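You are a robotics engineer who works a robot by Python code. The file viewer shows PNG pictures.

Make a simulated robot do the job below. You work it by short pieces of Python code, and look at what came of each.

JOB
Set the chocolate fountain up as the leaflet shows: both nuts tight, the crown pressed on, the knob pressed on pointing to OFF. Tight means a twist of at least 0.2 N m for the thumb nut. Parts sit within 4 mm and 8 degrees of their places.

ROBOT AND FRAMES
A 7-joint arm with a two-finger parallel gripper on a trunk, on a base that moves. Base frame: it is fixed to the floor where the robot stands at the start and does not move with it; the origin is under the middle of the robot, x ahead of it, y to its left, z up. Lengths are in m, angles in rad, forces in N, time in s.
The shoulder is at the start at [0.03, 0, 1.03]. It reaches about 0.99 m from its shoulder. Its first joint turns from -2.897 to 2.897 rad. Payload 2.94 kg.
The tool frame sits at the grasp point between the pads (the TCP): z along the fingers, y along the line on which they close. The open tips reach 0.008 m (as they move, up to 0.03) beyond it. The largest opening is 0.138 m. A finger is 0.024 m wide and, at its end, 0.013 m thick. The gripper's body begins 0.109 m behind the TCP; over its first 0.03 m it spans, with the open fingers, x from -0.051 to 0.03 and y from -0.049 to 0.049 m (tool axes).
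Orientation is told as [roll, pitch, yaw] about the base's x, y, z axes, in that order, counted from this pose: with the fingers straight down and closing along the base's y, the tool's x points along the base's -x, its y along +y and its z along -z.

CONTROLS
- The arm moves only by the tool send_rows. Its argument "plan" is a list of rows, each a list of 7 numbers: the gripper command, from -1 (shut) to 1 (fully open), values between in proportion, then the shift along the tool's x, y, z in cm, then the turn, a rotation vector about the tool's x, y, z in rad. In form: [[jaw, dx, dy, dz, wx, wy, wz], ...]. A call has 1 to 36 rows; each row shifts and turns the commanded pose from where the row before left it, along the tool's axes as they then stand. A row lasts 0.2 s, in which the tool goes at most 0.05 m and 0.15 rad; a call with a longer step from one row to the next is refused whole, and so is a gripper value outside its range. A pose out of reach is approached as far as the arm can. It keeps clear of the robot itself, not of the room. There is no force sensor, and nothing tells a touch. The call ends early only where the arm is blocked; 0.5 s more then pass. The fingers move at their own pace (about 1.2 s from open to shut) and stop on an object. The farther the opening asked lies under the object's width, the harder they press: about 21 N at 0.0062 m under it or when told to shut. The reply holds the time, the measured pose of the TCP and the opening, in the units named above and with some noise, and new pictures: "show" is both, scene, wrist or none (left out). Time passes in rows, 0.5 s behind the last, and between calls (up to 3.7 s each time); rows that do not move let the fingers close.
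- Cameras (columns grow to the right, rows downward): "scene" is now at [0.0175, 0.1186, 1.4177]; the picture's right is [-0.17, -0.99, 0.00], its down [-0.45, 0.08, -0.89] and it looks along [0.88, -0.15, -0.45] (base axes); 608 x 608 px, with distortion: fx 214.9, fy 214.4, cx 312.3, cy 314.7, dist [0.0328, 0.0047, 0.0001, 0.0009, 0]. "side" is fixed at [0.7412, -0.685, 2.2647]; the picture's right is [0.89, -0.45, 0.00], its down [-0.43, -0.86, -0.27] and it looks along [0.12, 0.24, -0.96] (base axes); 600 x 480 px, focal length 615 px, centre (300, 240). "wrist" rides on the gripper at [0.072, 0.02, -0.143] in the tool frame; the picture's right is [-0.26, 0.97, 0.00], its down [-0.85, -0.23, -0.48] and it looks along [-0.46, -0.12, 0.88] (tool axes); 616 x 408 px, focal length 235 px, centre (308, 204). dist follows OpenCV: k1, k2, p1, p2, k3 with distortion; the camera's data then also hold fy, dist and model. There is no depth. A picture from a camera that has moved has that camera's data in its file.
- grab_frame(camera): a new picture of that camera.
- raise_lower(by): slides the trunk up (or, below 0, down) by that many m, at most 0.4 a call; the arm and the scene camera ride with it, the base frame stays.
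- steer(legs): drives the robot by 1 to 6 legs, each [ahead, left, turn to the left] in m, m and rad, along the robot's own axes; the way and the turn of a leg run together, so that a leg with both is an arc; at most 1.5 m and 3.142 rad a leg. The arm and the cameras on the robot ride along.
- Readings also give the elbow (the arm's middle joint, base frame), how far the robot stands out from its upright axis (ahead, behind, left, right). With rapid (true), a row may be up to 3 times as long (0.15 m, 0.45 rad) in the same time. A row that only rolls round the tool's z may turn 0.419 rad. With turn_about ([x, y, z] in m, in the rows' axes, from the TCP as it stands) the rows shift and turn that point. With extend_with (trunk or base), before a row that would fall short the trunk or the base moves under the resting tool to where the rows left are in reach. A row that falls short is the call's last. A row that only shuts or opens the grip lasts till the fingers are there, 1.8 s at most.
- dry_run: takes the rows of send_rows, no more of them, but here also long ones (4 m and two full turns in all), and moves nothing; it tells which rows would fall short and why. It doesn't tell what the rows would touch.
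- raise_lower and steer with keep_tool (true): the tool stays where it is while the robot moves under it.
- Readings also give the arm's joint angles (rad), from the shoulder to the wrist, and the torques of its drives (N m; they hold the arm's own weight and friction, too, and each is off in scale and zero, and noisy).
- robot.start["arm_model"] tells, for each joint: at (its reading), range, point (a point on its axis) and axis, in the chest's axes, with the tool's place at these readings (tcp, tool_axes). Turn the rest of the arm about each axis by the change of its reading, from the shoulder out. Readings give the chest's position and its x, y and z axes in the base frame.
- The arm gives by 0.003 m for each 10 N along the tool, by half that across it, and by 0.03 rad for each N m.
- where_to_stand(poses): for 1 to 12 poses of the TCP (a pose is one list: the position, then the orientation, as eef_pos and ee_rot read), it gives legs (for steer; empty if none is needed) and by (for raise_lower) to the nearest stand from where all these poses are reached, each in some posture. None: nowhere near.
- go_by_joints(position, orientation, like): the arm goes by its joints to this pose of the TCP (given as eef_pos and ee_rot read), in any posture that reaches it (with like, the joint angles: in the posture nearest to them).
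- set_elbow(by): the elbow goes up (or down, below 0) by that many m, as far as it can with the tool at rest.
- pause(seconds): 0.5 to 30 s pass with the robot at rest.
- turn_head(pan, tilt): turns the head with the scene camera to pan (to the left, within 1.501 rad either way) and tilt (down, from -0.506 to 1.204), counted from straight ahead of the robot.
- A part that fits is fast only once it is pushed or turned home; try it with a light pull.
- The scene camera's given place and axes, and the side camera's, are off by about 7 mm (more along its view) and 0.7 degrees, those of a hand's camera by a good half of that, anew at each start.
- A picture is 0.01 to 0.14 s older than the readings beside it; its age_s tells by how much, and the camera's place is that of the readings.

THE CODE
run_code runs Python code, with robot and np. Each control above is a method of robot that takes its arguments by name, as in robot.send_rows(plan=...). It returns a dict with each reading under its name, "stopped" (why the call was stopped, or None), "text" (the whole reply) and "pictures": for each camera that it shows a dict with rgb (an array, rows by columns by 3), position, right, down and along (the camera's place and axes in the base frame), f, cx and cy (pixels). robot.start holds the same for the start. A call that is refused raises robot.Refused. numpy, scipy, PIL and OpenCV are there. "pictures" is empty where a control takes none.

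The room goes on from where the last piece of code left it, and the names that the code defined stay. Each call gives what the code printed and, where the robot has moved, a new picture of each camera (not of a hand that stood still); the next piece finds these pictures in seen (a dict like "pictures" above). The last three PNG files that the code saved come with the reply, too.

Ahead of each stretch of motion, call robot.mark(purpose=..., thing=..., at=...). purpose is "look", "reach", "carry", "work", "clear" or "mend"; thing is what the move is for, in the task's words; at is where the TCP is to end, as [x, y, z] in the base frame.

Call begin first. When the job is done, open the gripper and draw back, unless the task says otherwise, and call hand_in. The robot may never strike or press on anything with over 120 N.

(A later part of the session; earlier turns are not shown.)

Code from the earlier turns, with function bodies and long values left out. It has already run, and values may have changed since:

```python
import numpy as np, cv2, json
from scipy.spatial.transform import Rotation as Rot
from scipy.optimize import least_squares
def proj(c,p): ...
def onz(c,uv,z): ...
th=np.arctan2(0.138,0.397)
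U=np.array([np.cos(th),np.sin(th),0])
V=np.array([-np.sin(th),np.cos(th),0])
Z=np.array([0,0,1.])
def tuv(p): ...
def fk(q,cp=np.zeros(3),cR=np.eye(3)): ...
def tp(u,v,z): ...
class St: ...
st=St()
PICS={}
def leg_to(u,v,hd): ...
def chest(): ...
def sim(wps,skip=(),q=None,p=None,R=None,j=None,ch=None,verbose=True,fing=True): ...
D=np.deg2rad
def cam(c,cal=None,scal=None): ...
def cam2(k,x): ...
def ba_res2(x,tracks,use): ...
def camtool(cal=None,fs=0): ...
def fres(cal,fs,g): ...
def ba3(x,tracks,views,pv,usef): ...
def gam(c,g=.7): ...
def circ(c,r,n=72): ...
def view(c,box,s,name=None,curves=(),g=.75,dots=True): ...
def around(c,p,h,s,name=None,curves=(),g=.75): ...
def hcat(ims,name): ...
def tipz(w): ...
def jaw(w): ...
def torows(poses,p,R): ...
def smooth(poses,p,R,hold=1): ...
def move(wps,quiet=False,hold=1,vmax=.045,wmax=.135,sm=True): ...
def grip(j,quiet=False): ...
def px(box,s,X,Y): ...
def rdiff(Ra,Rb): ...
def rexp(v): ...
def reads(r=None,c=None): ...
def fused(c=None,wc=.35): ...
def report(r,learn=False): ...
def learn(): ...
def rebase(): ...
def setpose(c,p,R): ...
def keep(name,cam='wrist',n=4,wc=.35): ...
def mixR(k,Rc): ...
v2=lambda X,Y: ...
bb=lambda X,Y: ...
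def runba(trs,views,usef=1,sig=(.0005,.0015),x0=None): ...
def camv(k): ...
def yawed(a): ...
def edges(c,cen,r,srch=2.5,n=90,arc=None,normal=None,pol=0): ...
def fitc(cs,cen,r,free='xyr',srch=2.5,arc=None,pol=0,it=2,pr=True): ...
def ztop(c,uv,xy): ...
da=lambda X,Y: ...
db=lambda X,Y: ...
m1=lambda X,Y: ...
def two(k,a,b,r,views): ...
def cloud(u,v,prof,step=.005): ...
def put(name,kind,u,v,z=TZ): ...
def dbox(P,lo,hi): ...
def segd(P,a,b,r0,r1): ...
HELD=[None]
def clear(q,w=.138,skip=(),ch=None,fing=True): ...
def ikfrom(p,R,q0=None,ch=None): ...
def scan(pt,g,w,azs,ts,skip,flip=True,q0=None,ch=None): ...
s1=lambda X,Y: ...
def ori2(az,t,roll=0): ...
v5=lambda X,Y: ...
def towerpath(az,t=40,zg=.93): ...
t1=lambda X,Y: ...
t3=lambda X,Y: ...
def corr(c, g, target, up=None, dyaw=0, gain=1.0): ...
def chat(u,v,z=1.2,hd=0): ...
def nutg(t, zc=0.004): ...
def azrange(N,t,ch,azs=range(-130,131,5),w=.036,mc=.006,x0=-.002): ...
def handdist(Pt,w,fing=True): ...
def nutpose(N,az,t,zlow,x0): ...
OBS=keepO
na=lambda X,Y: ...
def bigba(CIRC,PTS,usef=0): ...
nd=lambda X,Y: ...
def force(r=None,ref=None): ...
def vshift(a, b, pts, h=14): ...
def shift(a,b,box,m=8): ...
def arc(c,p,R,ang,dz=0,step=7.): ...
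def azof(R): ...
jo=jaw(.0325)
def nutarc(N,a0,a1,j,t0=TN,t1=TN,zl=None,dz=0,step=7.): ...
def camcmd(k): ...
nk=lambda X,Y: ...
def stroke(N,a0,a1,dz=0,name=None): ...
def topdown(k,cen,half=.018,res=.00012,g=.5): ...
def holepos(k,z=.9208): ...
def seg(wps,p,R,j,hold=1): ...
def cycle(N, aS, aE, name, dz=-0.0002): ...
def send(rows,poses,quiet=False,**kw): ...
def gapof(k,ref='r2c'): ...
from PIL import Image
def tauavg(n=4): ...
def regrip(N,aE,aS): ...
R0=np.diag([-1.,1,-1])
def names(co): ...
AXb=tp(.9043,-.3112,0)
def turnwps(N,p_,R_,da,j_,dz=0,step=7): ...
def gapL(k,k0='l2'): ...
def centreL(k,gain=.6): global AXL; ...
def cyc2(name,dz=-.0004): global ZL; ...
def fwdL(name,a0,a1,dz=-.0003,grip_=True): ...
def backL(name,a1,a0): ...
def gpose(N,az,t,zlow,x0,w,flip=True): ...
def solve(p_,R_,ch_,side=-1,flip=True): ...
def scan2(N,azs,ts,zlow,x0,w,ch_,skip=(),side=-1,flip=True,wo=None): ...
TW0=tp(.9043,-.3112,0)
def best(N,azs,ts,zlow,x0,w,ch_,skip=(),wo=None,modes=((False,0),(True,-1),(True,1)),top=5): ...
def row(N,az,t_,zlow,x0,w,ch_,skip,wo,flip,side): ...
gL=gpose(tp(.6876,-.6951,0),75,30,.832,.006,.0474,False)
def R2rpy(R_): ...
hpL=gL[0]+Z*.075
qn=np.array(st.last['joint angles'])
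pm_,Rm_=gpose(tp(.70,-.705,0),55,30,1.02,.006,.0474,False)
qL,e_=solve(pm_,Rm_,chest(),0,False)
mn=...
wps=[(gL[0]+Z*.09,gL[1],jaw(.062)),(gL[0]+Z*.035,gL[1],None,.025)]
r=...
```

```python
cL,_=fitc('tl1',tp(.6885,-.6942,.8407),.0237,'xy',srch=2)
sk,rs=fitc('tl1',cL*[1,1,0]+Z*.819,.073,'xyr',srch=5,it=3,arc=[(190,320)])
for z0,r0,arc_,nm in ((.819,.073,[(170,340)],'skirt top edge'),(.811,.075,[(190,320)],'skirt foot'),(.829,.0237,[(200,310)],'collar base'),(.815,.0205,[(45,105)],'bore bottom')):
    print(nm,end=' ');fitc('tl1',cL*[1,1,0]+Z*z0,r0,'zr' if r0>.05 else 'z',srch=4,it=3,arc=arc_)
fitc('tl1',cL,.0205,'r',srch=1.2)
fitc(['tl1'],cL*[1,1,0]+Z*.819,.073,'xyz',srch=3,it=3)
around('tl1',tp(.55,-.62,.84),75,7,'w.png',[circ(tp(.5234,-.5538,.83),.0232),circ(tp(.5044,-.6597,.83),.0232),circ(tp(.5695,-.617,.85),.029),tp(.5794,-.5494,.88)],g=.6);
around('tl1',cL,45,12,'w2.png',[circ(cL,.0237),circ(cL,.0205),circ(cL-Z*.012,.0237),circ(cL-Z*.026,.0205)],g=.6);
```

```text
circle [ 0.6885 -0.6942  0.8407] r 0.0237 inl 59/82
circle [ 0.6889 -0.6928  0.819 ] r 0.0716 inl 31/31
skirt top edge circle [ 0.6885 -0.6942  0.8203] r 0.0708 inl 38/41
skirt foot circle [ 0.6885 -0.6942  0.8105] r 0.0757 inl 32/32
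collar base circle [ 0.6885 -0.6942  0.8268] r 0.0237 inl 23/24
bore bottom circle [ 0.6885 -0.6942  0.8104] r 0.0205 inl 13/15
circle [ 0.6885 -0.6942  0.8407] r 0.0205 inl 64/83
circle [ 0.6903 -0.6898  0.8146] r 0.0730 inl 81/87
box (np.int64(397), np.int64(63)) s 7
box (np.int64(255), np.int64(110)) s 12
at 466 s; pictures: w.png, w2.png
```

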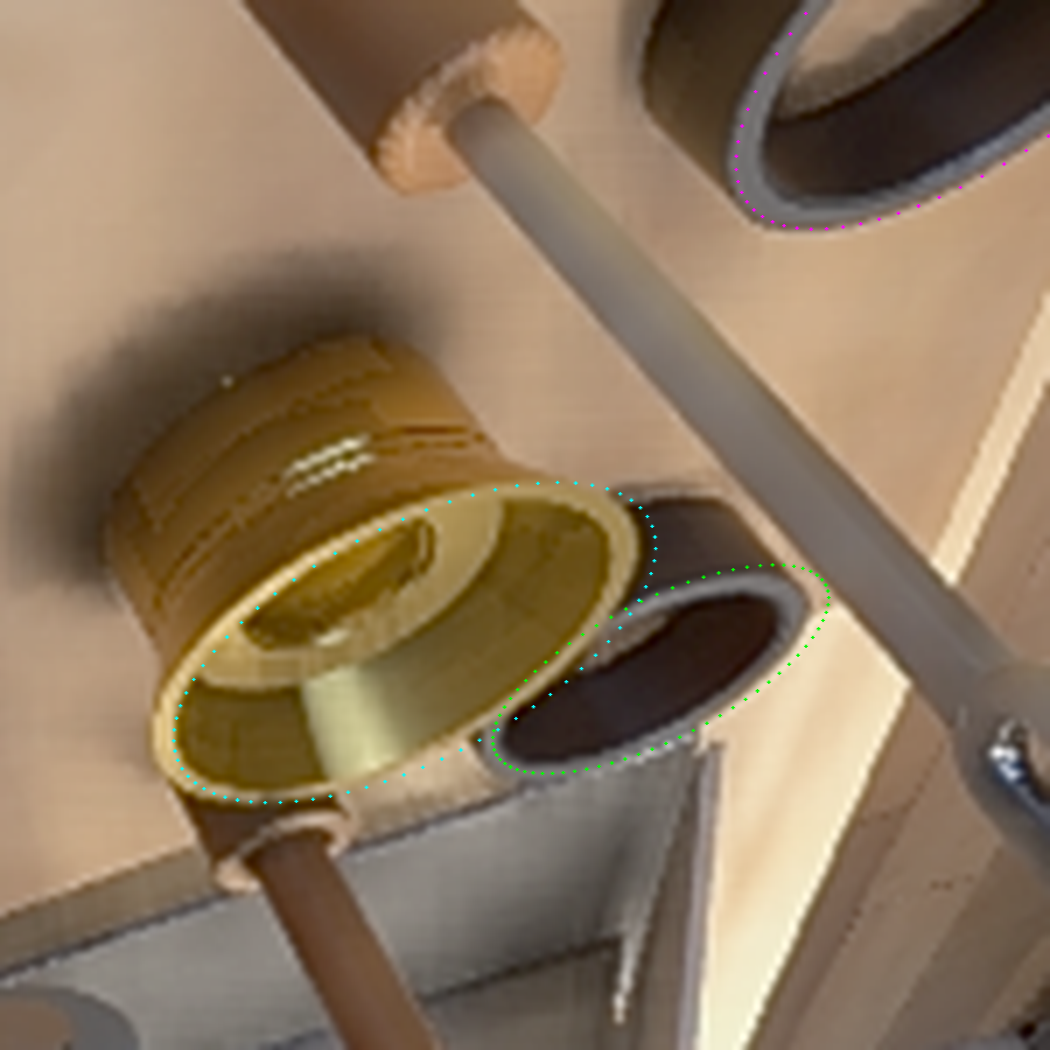

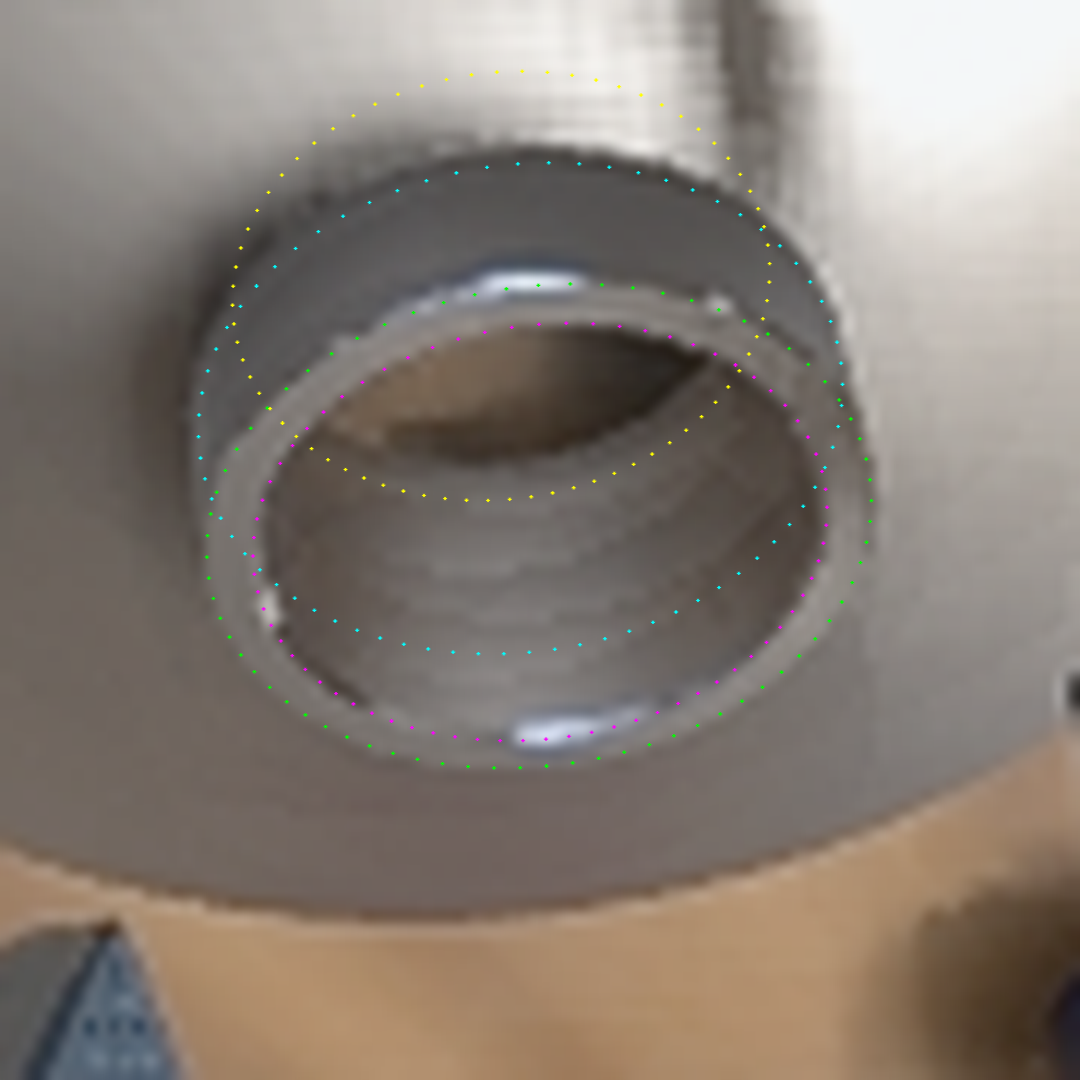

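```python
def grasp_at(N,az,t_,zlow,x0,w,pic,v1=.02,v2=.012,up=.016):
    p_,R_=gpose(N,az,t_,zlow,x0,w,False);off=st.p-PICS[pic]['tool'][0]
    move([(p_+off+Z*up,R_,None,v1),(p_+off,R_,None,v2)]);return p_
robot.mark(purpose='reach',thing='large tier',at=[float(x) for x in gpose(cL,75,30,.8297,.005,.0474,False)[0]])
grasp_at(cL,75,30,.8297,.005,.0474,'tl1');keep('tl2',n=6)
grip(-1);keep('tl3',n=8)
def inhand(k,cen,r_,**kw):
    c_,_=fitc(k,cen,r_,'xy',**kw);p_,R_=PICS[k]['tool'];return R_.T@(c_-p_),R_.T@Z,c_
fitc('tl2',cL,.0205,'xy',srch=2)
gT,upT,cL3=inhand('tl3',cL,.0205,srch=2);print(np.round(gT,4))
i1=around('tl2',cL,60,6,None,[circ(cL,.0205)],g=.6);i2=around('tl3',cL,60,6,None,[circ(cL3,.0205)],g=.6)
Image.fromarray(np.hstack([i1,i2])).save('w.png')
```

```text
t 467.6 tcp [ 0.6853 -0.7056  0.8613] err mm [-0.5 -1.  -0.3] rot mrad [ 4.  1. -0.] w 0.0622 
  q [0.925, 1.197, 0.733, 1.63, -0.295, 0.625, -1.606] tau [0.13, -16.63, 7.09, -2.63, 0.26, 0.25, 0.11] chest z 1.2269
t 468.6 tcp [ 0.6855 -0.7057  0.8614] err mm [-0.4 -1.1 -0.2] rot mrad [ 4.  1. -1.] w 0.0467 
  q [0.925, 1.197, 0.733, 1.628, -0.295, 0.625, -1.604] tau [-0.17, -16.66, 6.48, -2.56, 0.31, 0.17, 0.17] chest z 1.2269
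circle [ 0.6883 -0.6933  0.8407] r 0.0205 inl 55/85
circle [ 0.6891 -0.6934  0.8407] r 0.0205 inl 55/82
[-0.0003 -0.0004  0.0242]
box (np.int64(247), np.int64(131)) s 6
box (np.int64(247), np.int64(131)) s 6
at 469 s; pictures: scene, wrist, side, w.png
```

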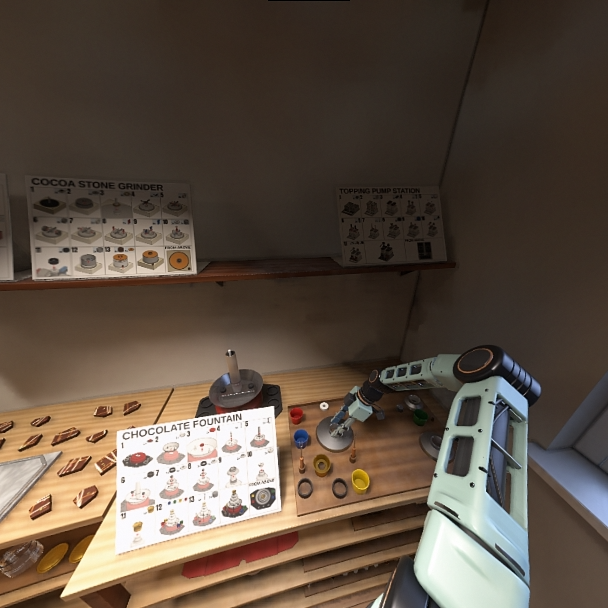

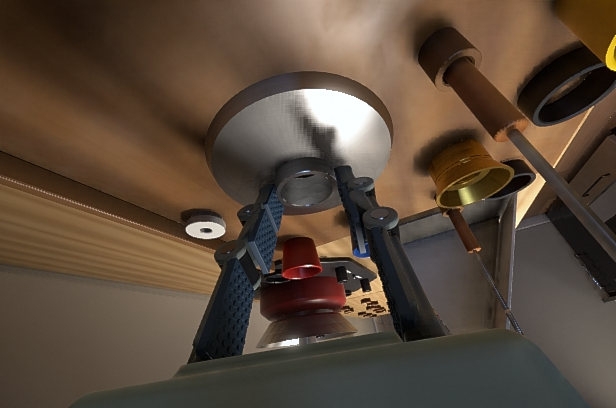

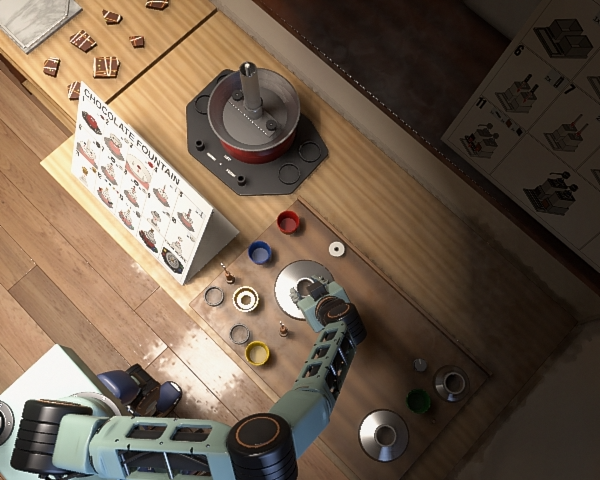

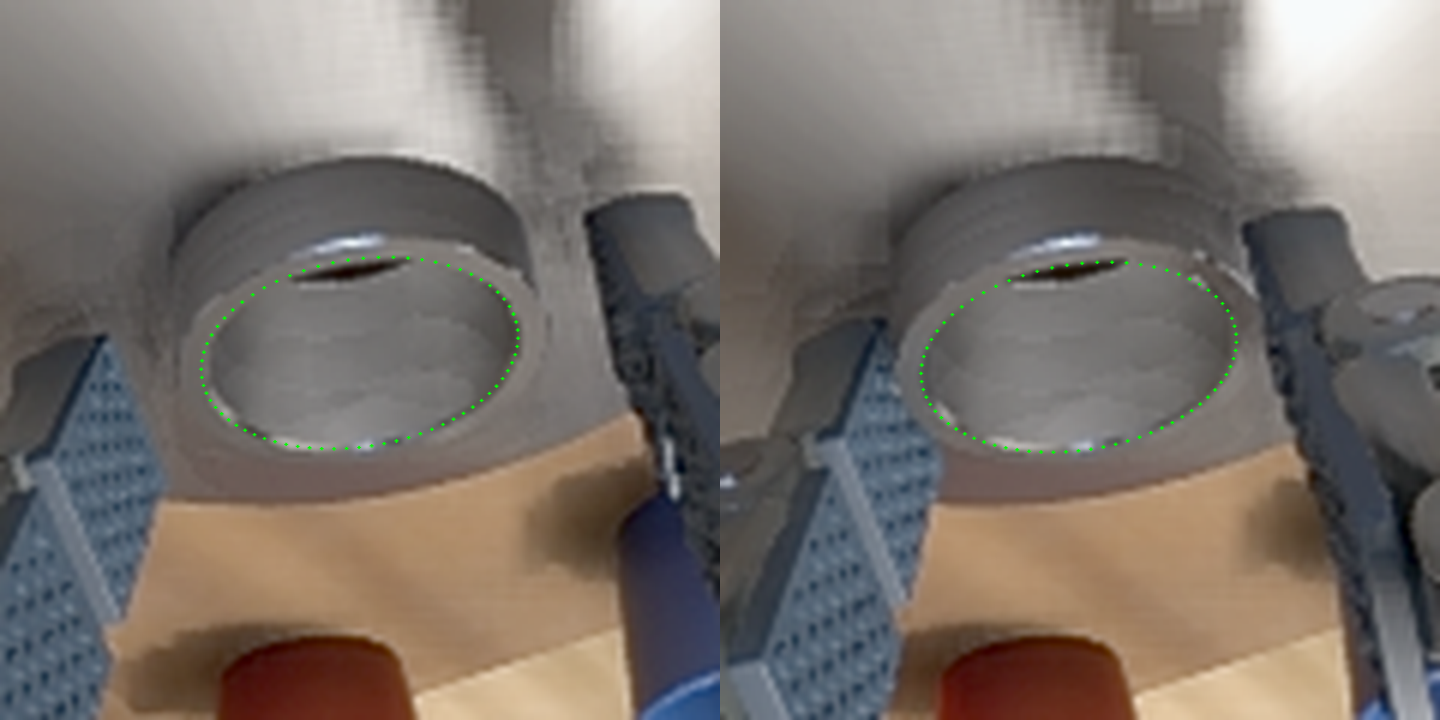

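```python
def heldcloud(prof,g_,up_):
    C=cloud(0,0,prof,.01);Rl=Rot.align_vectors([up_],[Z])[0].as_matrix();return C@Rl.T+g_
def topose(P3,az,t_,g_):
    R_=ori2(az,t_);return P3-R_@g_,R_
HELD[0]=heldcloud([(.0757,-.03),(.071,-.02),(.024,-.013)],gT,upT);del OBS['tierL']
w1=topose(tp(.80,-.445,1.152),38,30,gT);w2=topose(TW0+Z*1.152,27,30,gT)
wps=[(st.p+Z*.05,st.R,-1,.025),topose(tp(.72,-.62,1.02),62,30,gT)+(-1,),w1+(-1,)]
q=sim([w[:2]+(jaw(.047),) for w in wps]+[w2+(jaw(.047),)])
robot.mark(purpose='carry',thing='large tier',at=[float(x) for x in topose(TW0+Z*.978,27,30,gT)[0]])
move(wps,vmax=.04);learn();keep('tl4',n=10)
print('in-hand shift',shift(PICS['tl3'],PICS['tl4'],(278,160,335,208)),shift(PICS['tl3'],PICS['tl4'],(250,66,350,96)))
view('tl4',(150,40,450,330),4,'w.png',[circ(TW0+Z*1.097,.019),circ(TW0+Z*.948,.0235),TW0+Z*1.11],g=.6);
```

```text
n 32 ikerr 0.0000 q [-0.26  0.89  0.34  0.86 -0.29  0.9   0.05] limit margin 0.76 clear [((0.01, 27), 'tower'), ((0.027, 0), 'white'), ((0.029, 0), 'fork2'), ((0.033, 1), 'blue'), ((0.036, 2), 'crown'), ((0.037, 0), 'table')]
t 471.8 tcp [ 0.7906 -0.4507  1.1721] err mm [ 0.5  1.6 -0.7] rot mrad [-2.  1.  1.] w 0.0467 
  q [0.227, 0.517, 0.576, 1.576, -0.091, 0.642, -0.391] tau [0.74, -15.04, 3.54, -7.77, 0.11, -0.89, 0.0] chest z 1.2269
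in-hand shift [-1.7775 -2.7323] [-1.8633  0.0586]
at 472 s; pictures: scene, wrist, side, w.png
```

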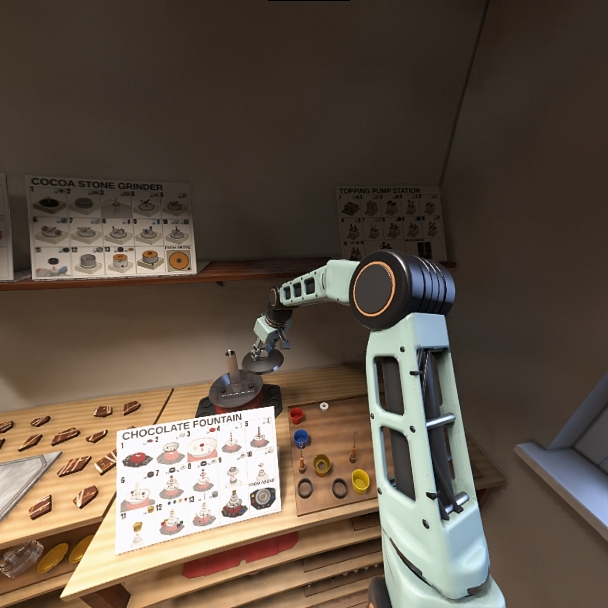

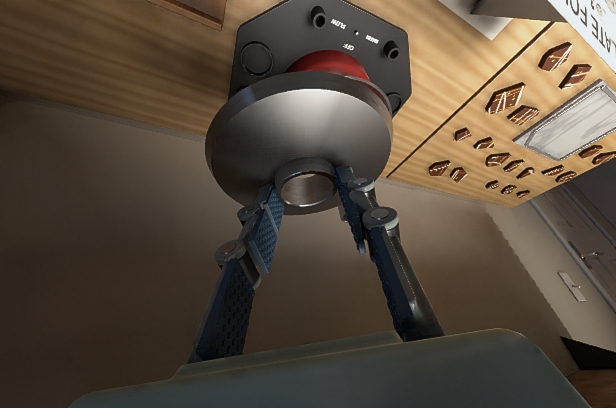

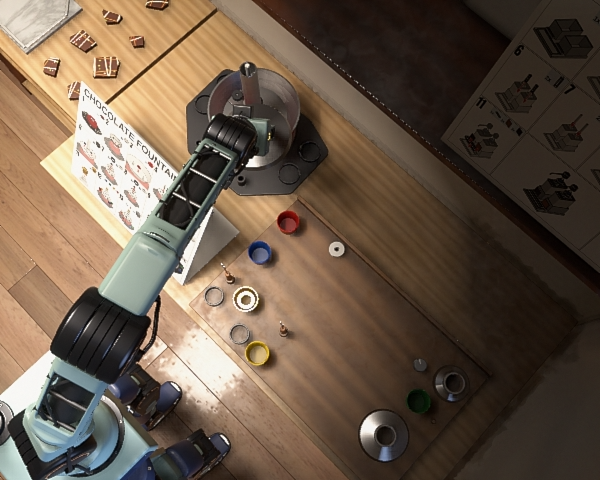

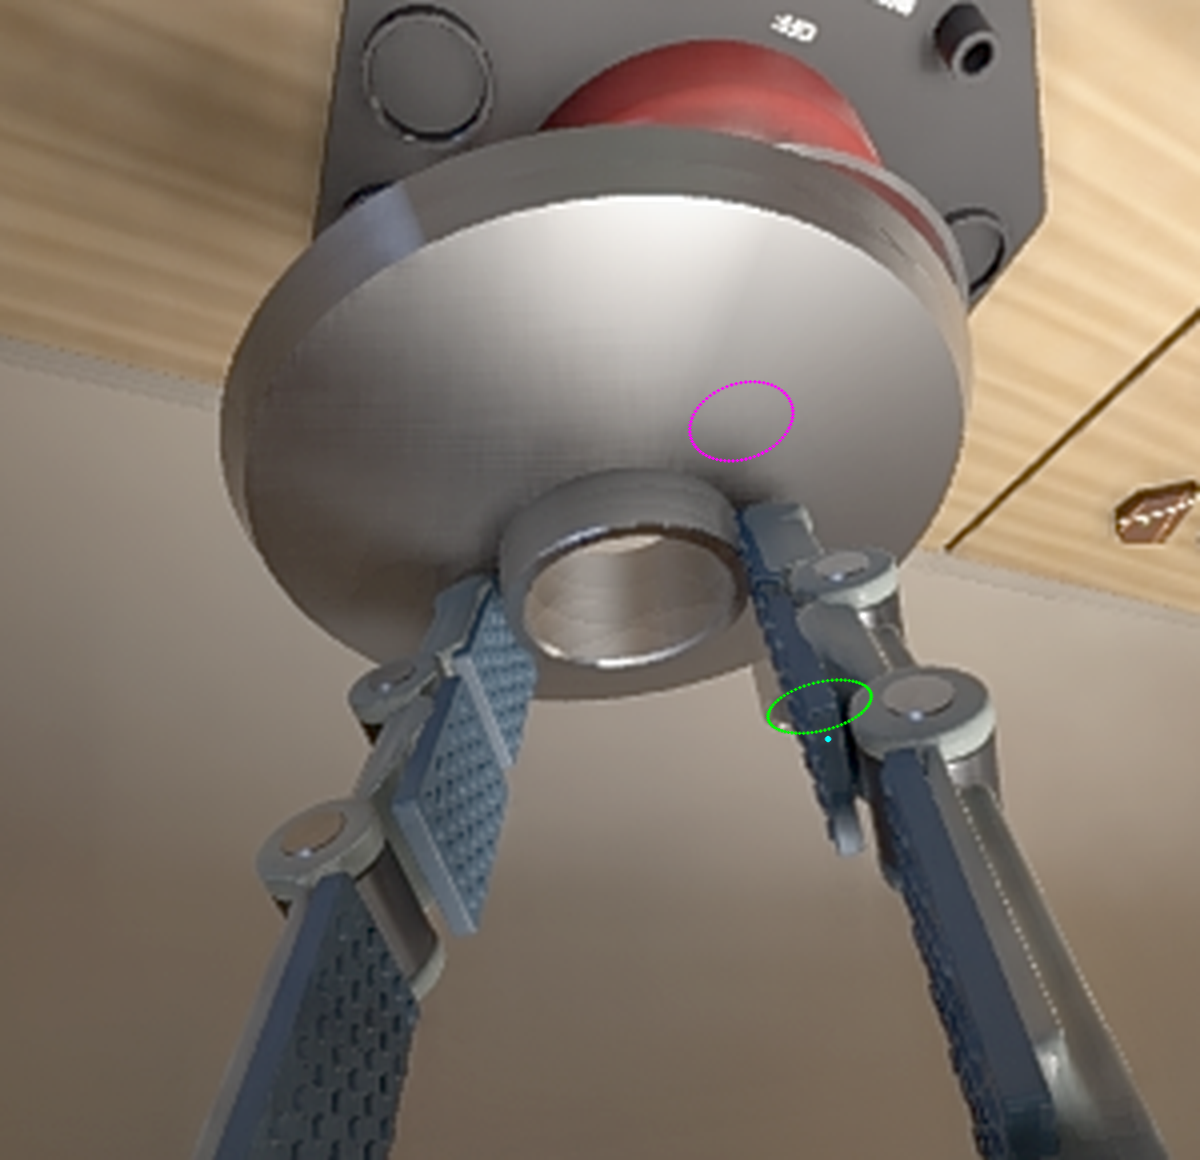

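```python
def fitheld(k,g_,up_,circles,srch=2.0,free=(0,1,2,3,4),pr=True):
    # pose of a held round part in the tool frame from concentric circles: (dz, r, arcs in deg from 'toward the camera', weight)
    c=PICS[k];pt,Rt=c['tool'];cc=cam(k);az=azof(Rt);g_=g_.copy();up_=up_.copy()
    for it in range(3):
        ob=[]
        for dz,r_,arcs in circles:
            n_=Rt@up_;cen=pt+Rt@g_+n_*dz
            e1=np.cross(n_,np.cross(U*np.cos(D(az+180))+V*np.sin(D(az+180)),n_));e1/=np.linalg.norm(e1);e2=np.cross(n_,e1)
            a=np.concatenate([np.linspace(D(x),D(y),max(4,int(abs(y-x)/4))) for x,y in arcs]);e=np.cos(a)[:,None]*e1+np.sin(a)[:,None]*e2
            uv=proj(cc,cen+r_*e);tn=proj(cc,cen+r_*e+1e-4*np.cross(n_,e))-uv;tn/=np.linalg.norm(tn,axis=1)[:,None];nn=np.c_[tn[:,1],-tn[:,0]]
            sr=srch if it==0 else min(srch,1.2);s=np.arange(-sr-.5,sr+.51,.125);img=np.sqrt(np.asarray(cc['rgb']).astype(np.float32)+4);prof=0
            for dt in(-.7,0,.7):
                xy=(uv[:,None]+nn[:,None]*s[None,:,None]+tn[:,None]*dt).astype(np.float32);prof=prof+cv2.remap(img,xy[...,0],xy[...,1],cv2.INTER_CUBIC)/3
            gr=np.linalg.norm(prof[:,8:]-prof[:,:-8],axis=2);kk=gr.argmax(1);ok=(kk>0)&(kk<gr.shape[1]-1)&(gr.max(1)>.25)
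            E=(uv+nn*s[4:-4][kk][:,None])[ok]
            d=np.array(cc['right'])*((E[:,0]-cc['cx'])/cc['f'])[:,None]+np.array(cc['down'])*((E[:,1]-cc['cy'])/cc['f'])[:,None]+np.array(cc['along']);ob.append((dz,r_,d))
        b1=np.cross(up_,[0,1,0]);b1/=np.linalg.norm(b1);b2=np.cross(up_,b1)
        def unpack(y):
            x=np.zeros(5);x[list(free)]=y;u_=up_+x[3]*b1*10+x[4]*b2*10;return g_+x[0]*b1+x[1]*b2+x[2]*up_,u_/np.linalg.norm(u_)
        def res(y):
            gg,uu=unpack(y);n_=Rt@uu;o=[]
            for dz,r_,d in ob:
                cen=pt+Rt@gg+n_*dz;t=((cen-cc['position'])@n_)/(d@n_);P=cc['position']+d*t[:,None];o.append((np.linalg.norm(P-cen,axis=1)-r_)*cc['f']/t)
            return np.concatenate(o)
        s=least_squares(res,np.zeros(len(free)),loss='cauchy',f_scale=.3,x_scale=.001);g_,up_=unpack(s.x)
    if pr: print(k,'g',np.round(g_*1e3,1),'up(world uv, deg)',np.round(np.degrees(tuv(Rt@up_)[:2]),2),'inl %d/%d'%((np.abs(s.fun)<.5).sum(),len(s.fun)))
    return g_,up_
CIRL=[(0,.0205,[(-180,180)]),(-.0302,.0757,[(-80,80)]),(-.0204,.0708,[(-120,120),(165,195)])]
for k in ('tl2','tl3','tl4'): fitheld(k,gT,upT,CIRL)
move([w2+(-1,)],vmax=.03);learn();keep('tl5',n=10)
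g5,up5=fitheld('tl5',gT,upT,CIRL)
fitc('tl5',AXb+Z*.919,.113,'xyz',srch=5,it=3)
view('tl5',(150,0,450,230),4,'w.png',[circ(TW0+Z*1.097,.019),circ(TW0+Z*.948,.0235),circ(AXb+Z*.919,.113),circ(tp(.9087,-.3694,.916),.013),circ(tp(.903,-.2535,.916),.013)],g=.6);
```

```text
tl2 g [ 0.2  0.4 23.4] up(world uv, deg) [0.05 0.2 ] inl 145/180
tl3 g [ 0.2 -0.  23.6] up(world uv, deg) [-0.01  0.28] inl 148/185
tl4 g [ 0.2  0.  23.4] up(world uv, deg) [-0.45  0.06] inl 160/182
t 473.9 tcp [ 0.8909 -0.3169  1.1734] err mm [-2.2 -0.4  0.6] rot mrad [ 0. -4.  5.] w 0.0467 
  q [-0.264, 0.88, 0.321, 0.883, -0.272, 0.883, 0.042] tau [0.29, -21.37, 2.86, -8.63, -0.16, -0.99, 0.0] chest z 1.2269
tl5 g [ 0.2  0.1 23.4] up(world uv, deg) [-0.7   0.13] inl 159/181
circle [ 0.9066 -0.3117  0.9178] r 0.1130 inl 29/33
at 474 s; pictures: scene, wrist, side, w.png
```

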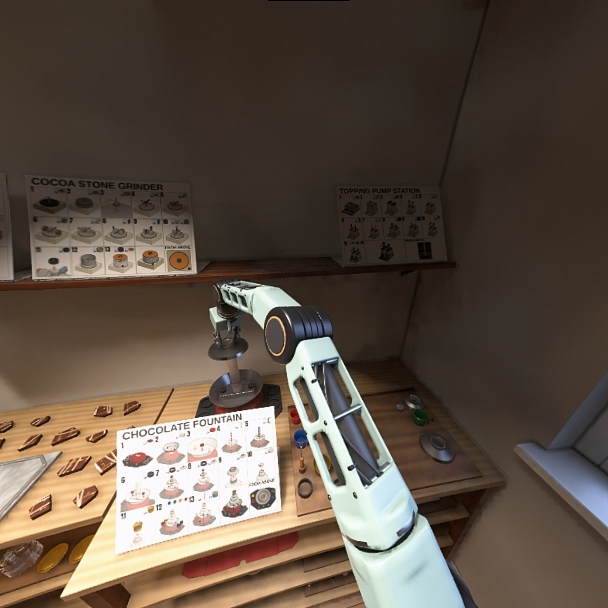

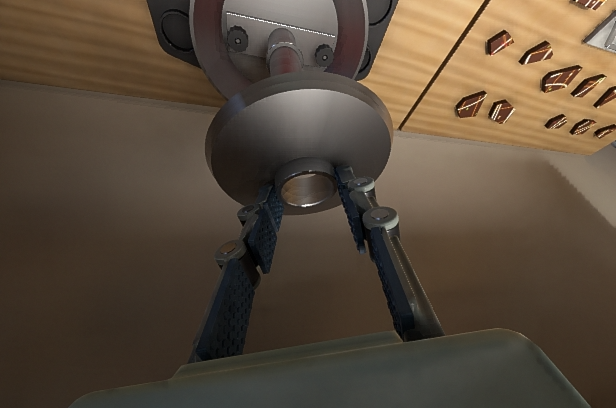

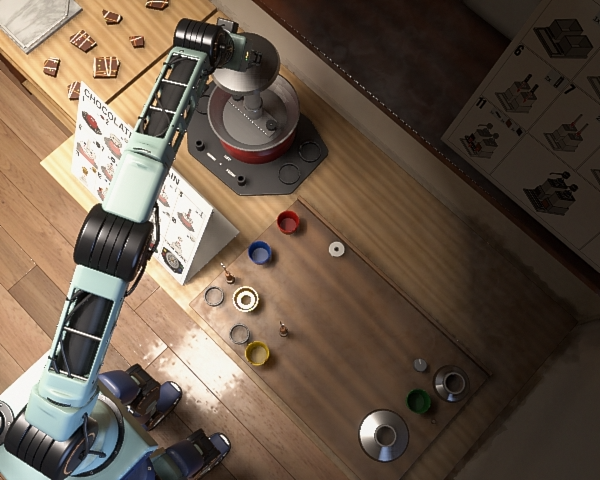

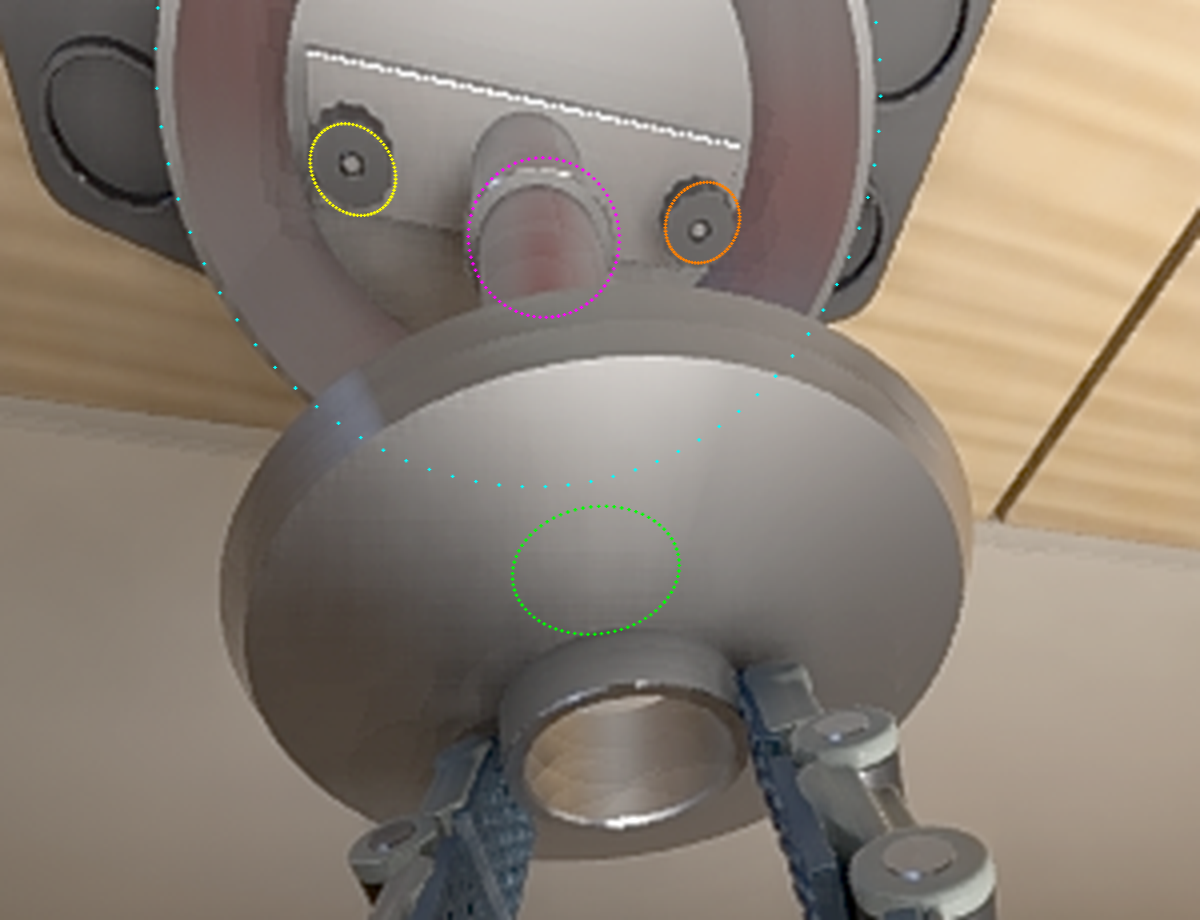

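```python
cc=cam('tl5');b=(150,0)
a1=onz(cc,px(b,4,351.5,163.5),.9148);a2=onz(cc,px(b,4,699,230),.9148);print(tuv(a1),tuv(a2),np.linalg.norm(a1-a2),'mid',tuv((a1+a2)/2))
pt,Rt=PICS['tl5']['tool'];print('tier top',tuv(pt+Rt@g5),'bottom',tuv(pt+Rt@(g5-.03*up5)))
keep('D6','side',n=10)
print(PICS['D6']['rgb'].shape)
import copy
def fitside(k,cen,r_,arc=None,free='xy',srch=2):
    return fitc(k,cen,r_,free,srch=srch,arc=arc)
for k in ('D3','D4','D5'):
    print(k,end=' ');fitside(k,TW0+Z*1.097,.019)
    print('  rim',end=' ');fitside(k,TW0+Z*.919,.113)
tb=pt+Rt@(g5-.0204*up5)
print('tier',end=' ');fitside('D6',tb,.0708,arc=[(-170,60)])
print('tier foot',end=' ');fitside('D6',tb-Z*.01,.0757,arc=[(-170,-20)])
i1=around('D5',TW0+Z*1.097,45,8,None,[circ(TW0+Z*1.097,.019),TW0+Z*1.11],g=.6);i2=around('D6',TW0+Z*1.097,45,8,None,[circ(tb,.0708),circ(tb-Z*.01,.0757)],g=.6)
Image.fromarray(np.hstack([i1,i2])).save('w.png')
```

```text
[ 0.9071 -0.37    0.9148] [ 0.9056 -0.2538  0.9148] 0.11625957959551568 mid [ 0.9064 -0.3119  0.9148]
tier top [ 0.9019 -0.3114  1.1529] bottom [ 0.9023 -0.3115  1.1229]
(480, 600, 3)
D3 circle [ 0.9053 -0.3118  1.097 ] r 0.0190 inl 36/50
  rim circle [ 0.9054 -0.3103  0.919 ] r 0.1130 inl 59/77
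D4 circle [ 0.9059 -0.3124  1.097 ] r 0.0190 inl 42/60
  rim circle [ 0.9073 -0.3097  0.919 ] r 0.1130 inl 58/84
D5 circle [ 0.9059 -0.3123  1.097 ] r 0.0190 inl 39/69
  rim circle [ 0.9071 -0.3095  0.919 ] r 0.1130 inl 69/88
tier circle [ 0.9028 -0.3129  1.1325] r 0.0708 inl 20/44
tier foot circle [ 0.9015 -0.3076  1.1225] r 0.0757 inl 36/36
box (np.int64(202), np.int64(25)) s 8
box (np.int64(202), np.int64(25)) s 8
at 474 s; pictures: w.png
```

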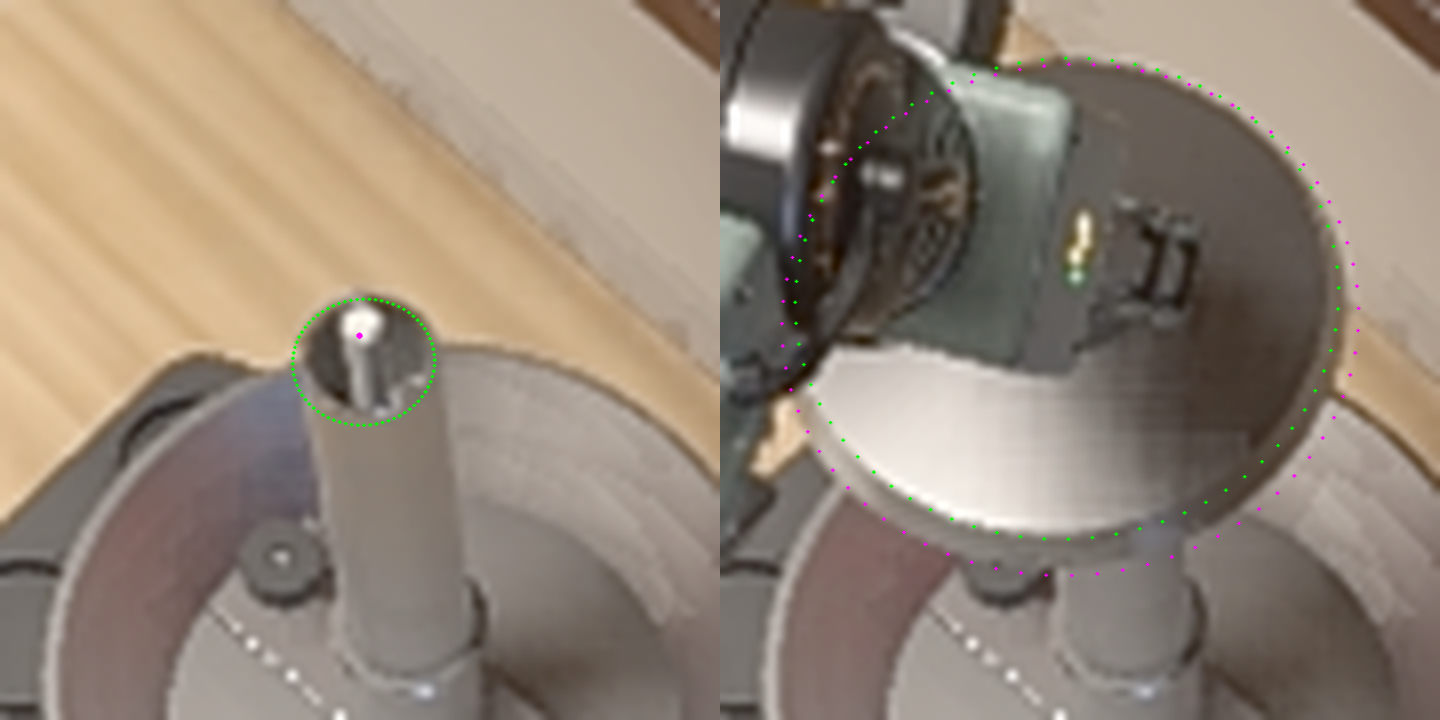

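```python
tw_,_=fitc(['D3','D4','D5'],TW0+Z*1.097,.019,'xyr',srch=1.5,it=3)
t1,_=fitc('D6',tb,.0708,'xyr',srch=1.3,it=3,arc=[(-30,50),(-190,-110)])
t2,_=fitc('D6',tb-Z*.01,.0757,'xyr',srch=1.8,it=3,arc=[(-200,-10)])
print('side corr',np.round(tuv(tw_-t1)*1e3,1),np.round(tuv(tw_-t2)*1e3,1))
```

```text
circle [ 0.9072 -0.3097  1.097 ] r 0.0168 inl 160/221
circle [ 0.901  -0.3093  1.1325] r 0.0699 inl 35/37
circle [ 0.9012 -0.3085  1.1225] r 0.0751 inl 45/46
side corr [  6.2  -0.3 -35.5] [  5.9  -1.1 -25.5]
at 474 s; pictures: none, as the robot has not moved
```

```python
def relpose(k,g_,up_,dxy,ztop_,lev=1.):
    # command that shifts the held point g_ by dxy, brings it to height ztop_, and levels up_
    pt,Rt=PICS[k]['tool'];cur=pt+Rt@g_;dR=rexp(lev*np.cross(Rt@up_,Z));tgt=(cur+dxy)*[1,1,0]+Z*ztop_
    return st.p+(tgt-dR@Rt@g_-pt),dR@st.R
gb=g5-.03*up5
pa,Ra=relpose('tl5',gb,up5,U*.005-V*.0005,1.106,.7)
move([(pa+Z*.008,Ra,None,.008),(pa,Ra,None,.008),(pa-Z*.016,Ra,None,.004)],hold=1)
keep('tl6',n=8,wc=0);print(force(st.last,PICS['tl5']['r']['joint torques']))
g6,up6=fitheld('tl6',g5,up5,CIRL);pt,Rt=PICS['tl6']['tool'];print('bottom',tuv(pt+Rt@(g6-.03*up6)))
view('tl6',(200,20,410,230),5,'w.png',[circ(tp(.9064,-.3119,1.097),.019),tp(.9064,-.3119,1.11)],g=.6);
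```

```text
t 476.7 tcp [ 0.8984 -0.3166  1.1393] err mm [ 0.2  0.6 -0.8] rot mrad [ 1. -2. -5.] w 0.0467 
  q [-0.264, 0.929, 0.312, 0.883, -0.272, 0.841, 0.045] tau [-0.33, -21.73, 1.86, -8.93, -0.2, -0.83, 0.03] chest z 1.2269
[-0.48  0.14  0.68 -0.25  0.03 -0.16]
tl6 g [ 0.3 -0.  23.9] up(world uv, deg) [0.68 0.22] inl 133/192
bottom [ 0.9083 -0.3114  1.0883]
at 477 s; pictures: scene, wrist, side, w.png
```

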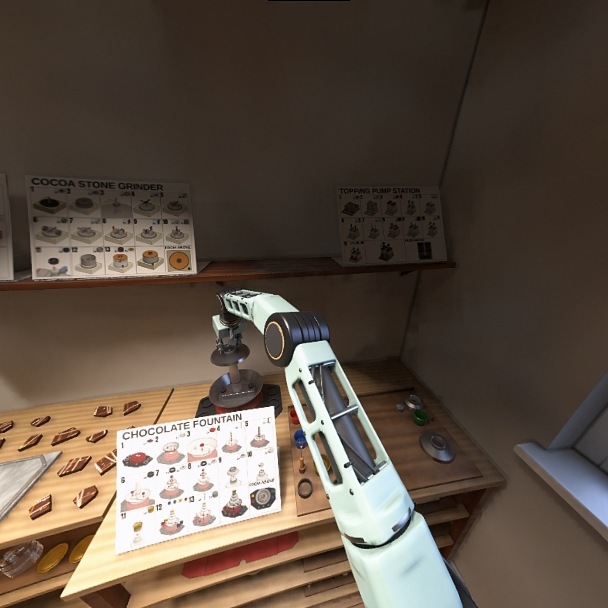

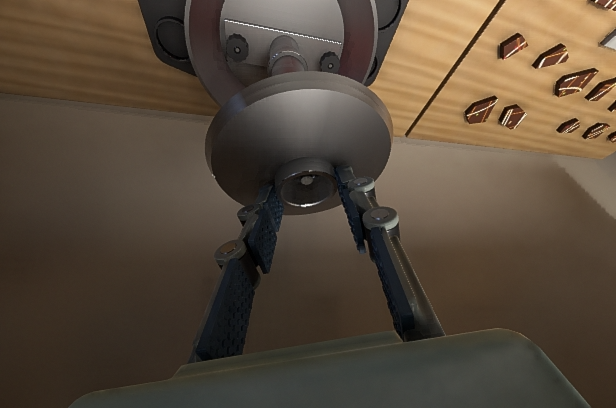

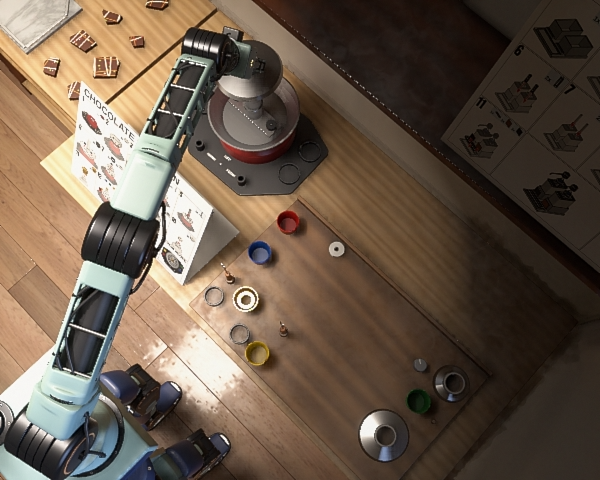

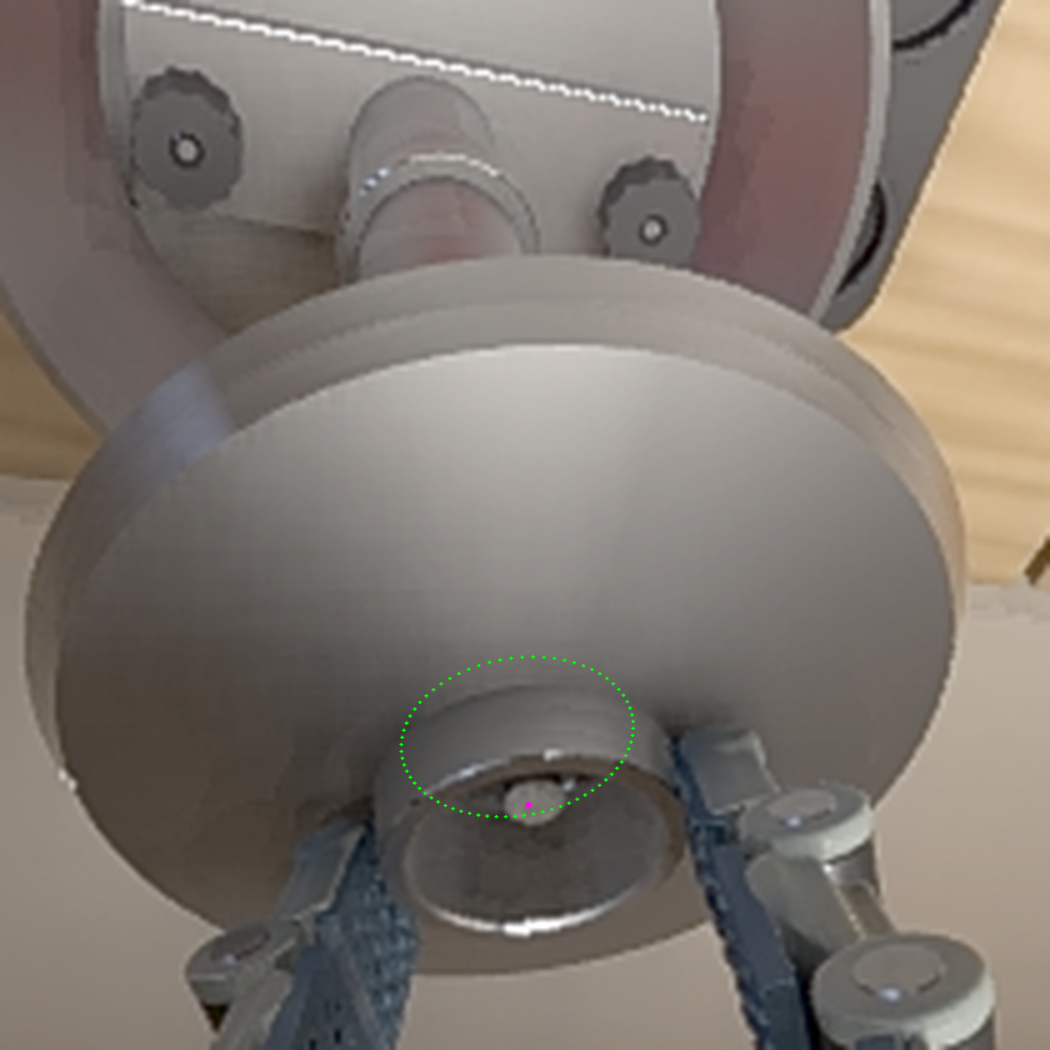

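```python
cc=cam('tl6');b=(200,20)
a1=onz(cc,px(b,5,187,150),.9148);a2=onz(cc,px(b,5,652,230),.9148);mid=(a1+a2)/2;print('mid',tuv(mid),np.linalg.norm(a1-a2))
cur=pt+Rt@(g6-.015*up6);dxy=(mid-cur)*[1,1,0];print(np.round(tuv(dxy)*1e3,1))
pa,Ra=relpose('tl6',g6-.015*up6,up6,dxy*.8,1.0,.4)
move([(st.p+(pa-st.p)*.25,Ra,None,.01),(pa,Ra,None,.016)],hold=1)
keep('tl7',n=8,wc=0);print(st.last['joint torques'])
g7,up7=fitheld('tl7',g6,up6,CIRL[1:],free=(0,1,3,4));pt,Rt=PICS['tl7']['tool'];print('bottom',tuv(pt+Rt@(g7-.03*up7)))
view('tl7',(170,40,450,320),4,'w.png',[circ(tp(.9064,-.3119,1.097),.019),tp(.9064,-.3119,1.11)],g=.6);
```

```text
mid [ 0.906  -0.311   0.9148] 0.11582152728239205
[-2.5  0.3 -0. ]
t 479.2 tcp [ 0.897  -0.3167  1.0358] err mm [ 1.   0.2 -0.9] rot mrad [-1. -1. -5.] w 0.0467 
  q [-0.271, 1.016, 0.271, 1.018, -0.293, 0.616, 0.079] tau [-1.13, -20.61, 2.34, -7.08, 0.02, -0.41, 0.13] chest z 1.2269
[-1.13, -20.61, 2.34, -7.08, 0.02, -0.41, 0.13]
tl7 g [ 0.3 -0.  23.9] up(world uv, deg) [0.5  0.25] inl 95/98
bottom [ 0.9071 -0.3116  0.9849]
at 479 s; pictures: scene, wrist, side, w.png
```

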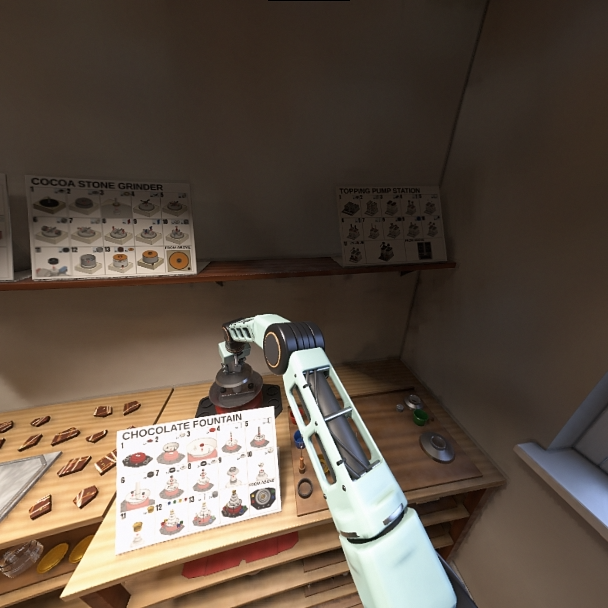

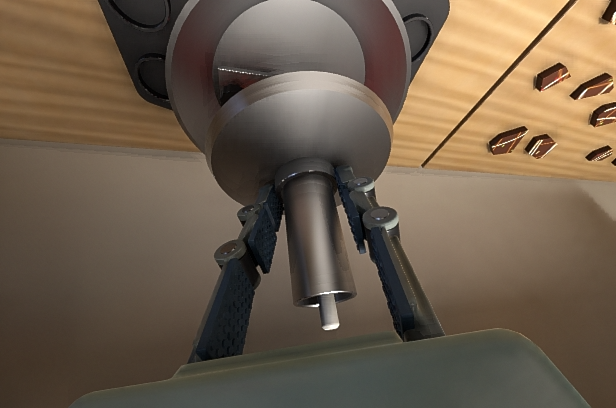

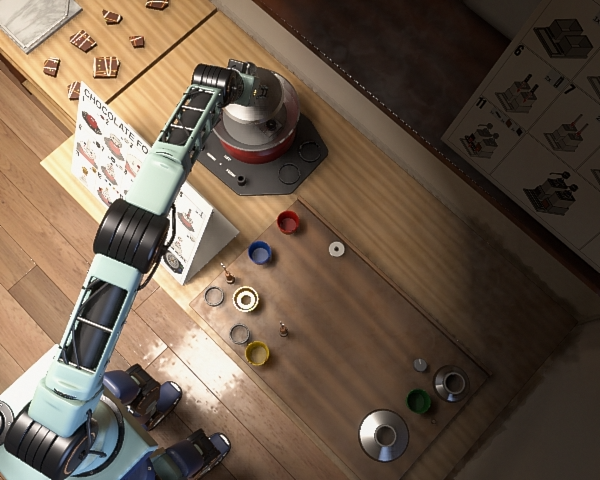

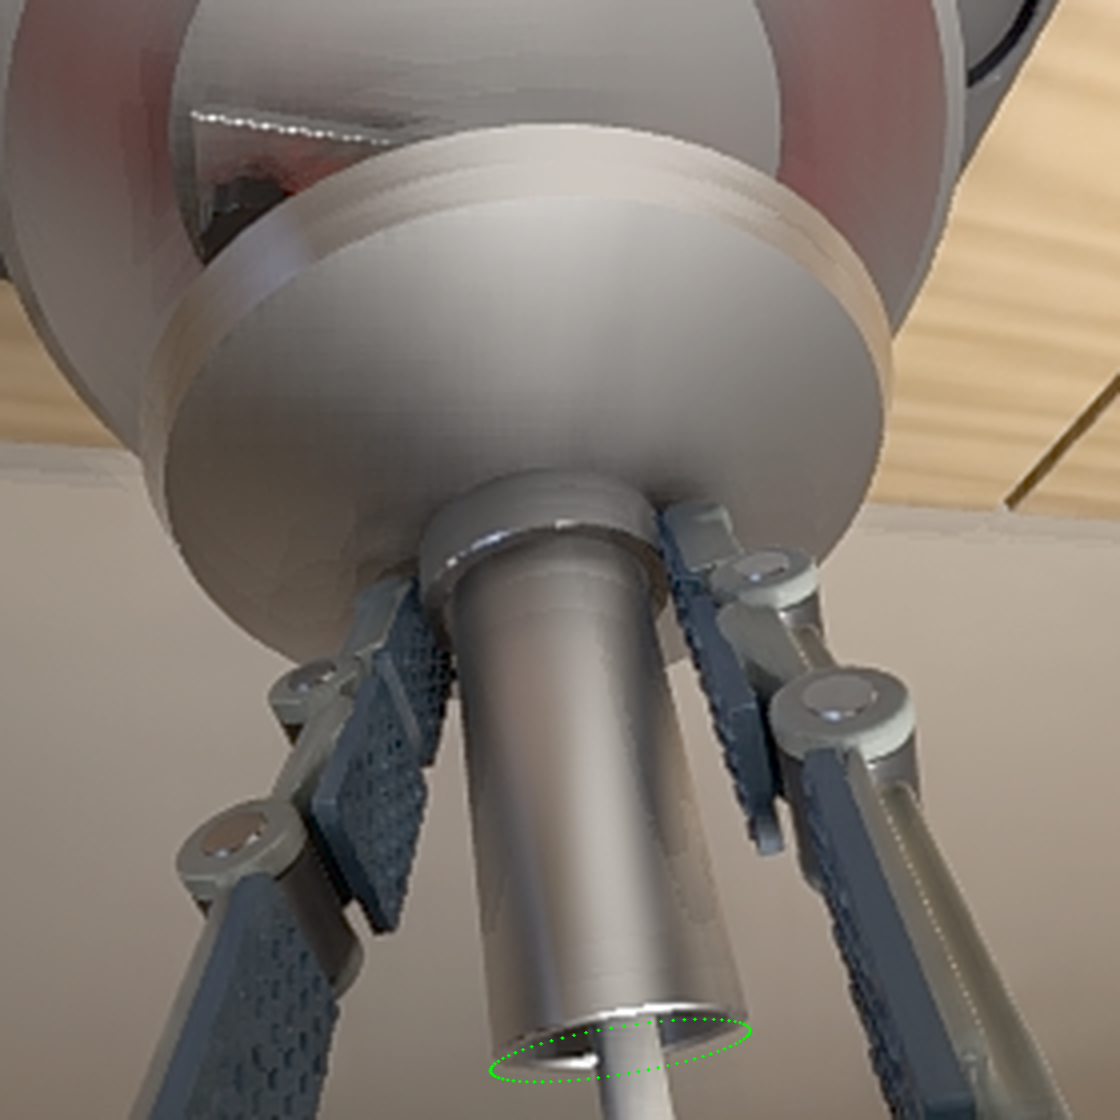

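```python
p_=st.p-U*.0007
move([(p_-Z*.031,None,None,.012),(p_-Z*.0385,None,None,.003)],hold=1)
keep('tl8',n=8,wc=0);print(force(st.last,PICS['tl7']['r']['joint torques']))
g8,up8=fitheld('tl8',g7,up7,CIRL[1:],free=(0,1,2,3,4));pt,Rt=PICS['tl8']['tool'];print('bottom',tuv(pt+Rt@(g8-.03*up8)))
```

```text
t 481.1 tcp [ 0.8967 -0.317   0.9992] err mm [ 1.4 -0.   1. ] rot mrad [ 0. -3. -5.] w 0.0467 
  q [-0.278, 1.065, 0.253, 1.03, -0.298, 0.55, 0.086] tau [-0.92, -20.34, 2.6, -6.27, 0.02, -0.05, 0.14] chest z 1.227
[-1.92 -0.88  0.03  0.06 -0.09  0.  ]
tl8 g [ 0.3 -0.  23.9] up(world uv, deg) [0.35 0.13] inl 89/94
bottom [ 0.9069 -0.3117  0.9484]
at 481 s; pictures: scene, wrist, side
```

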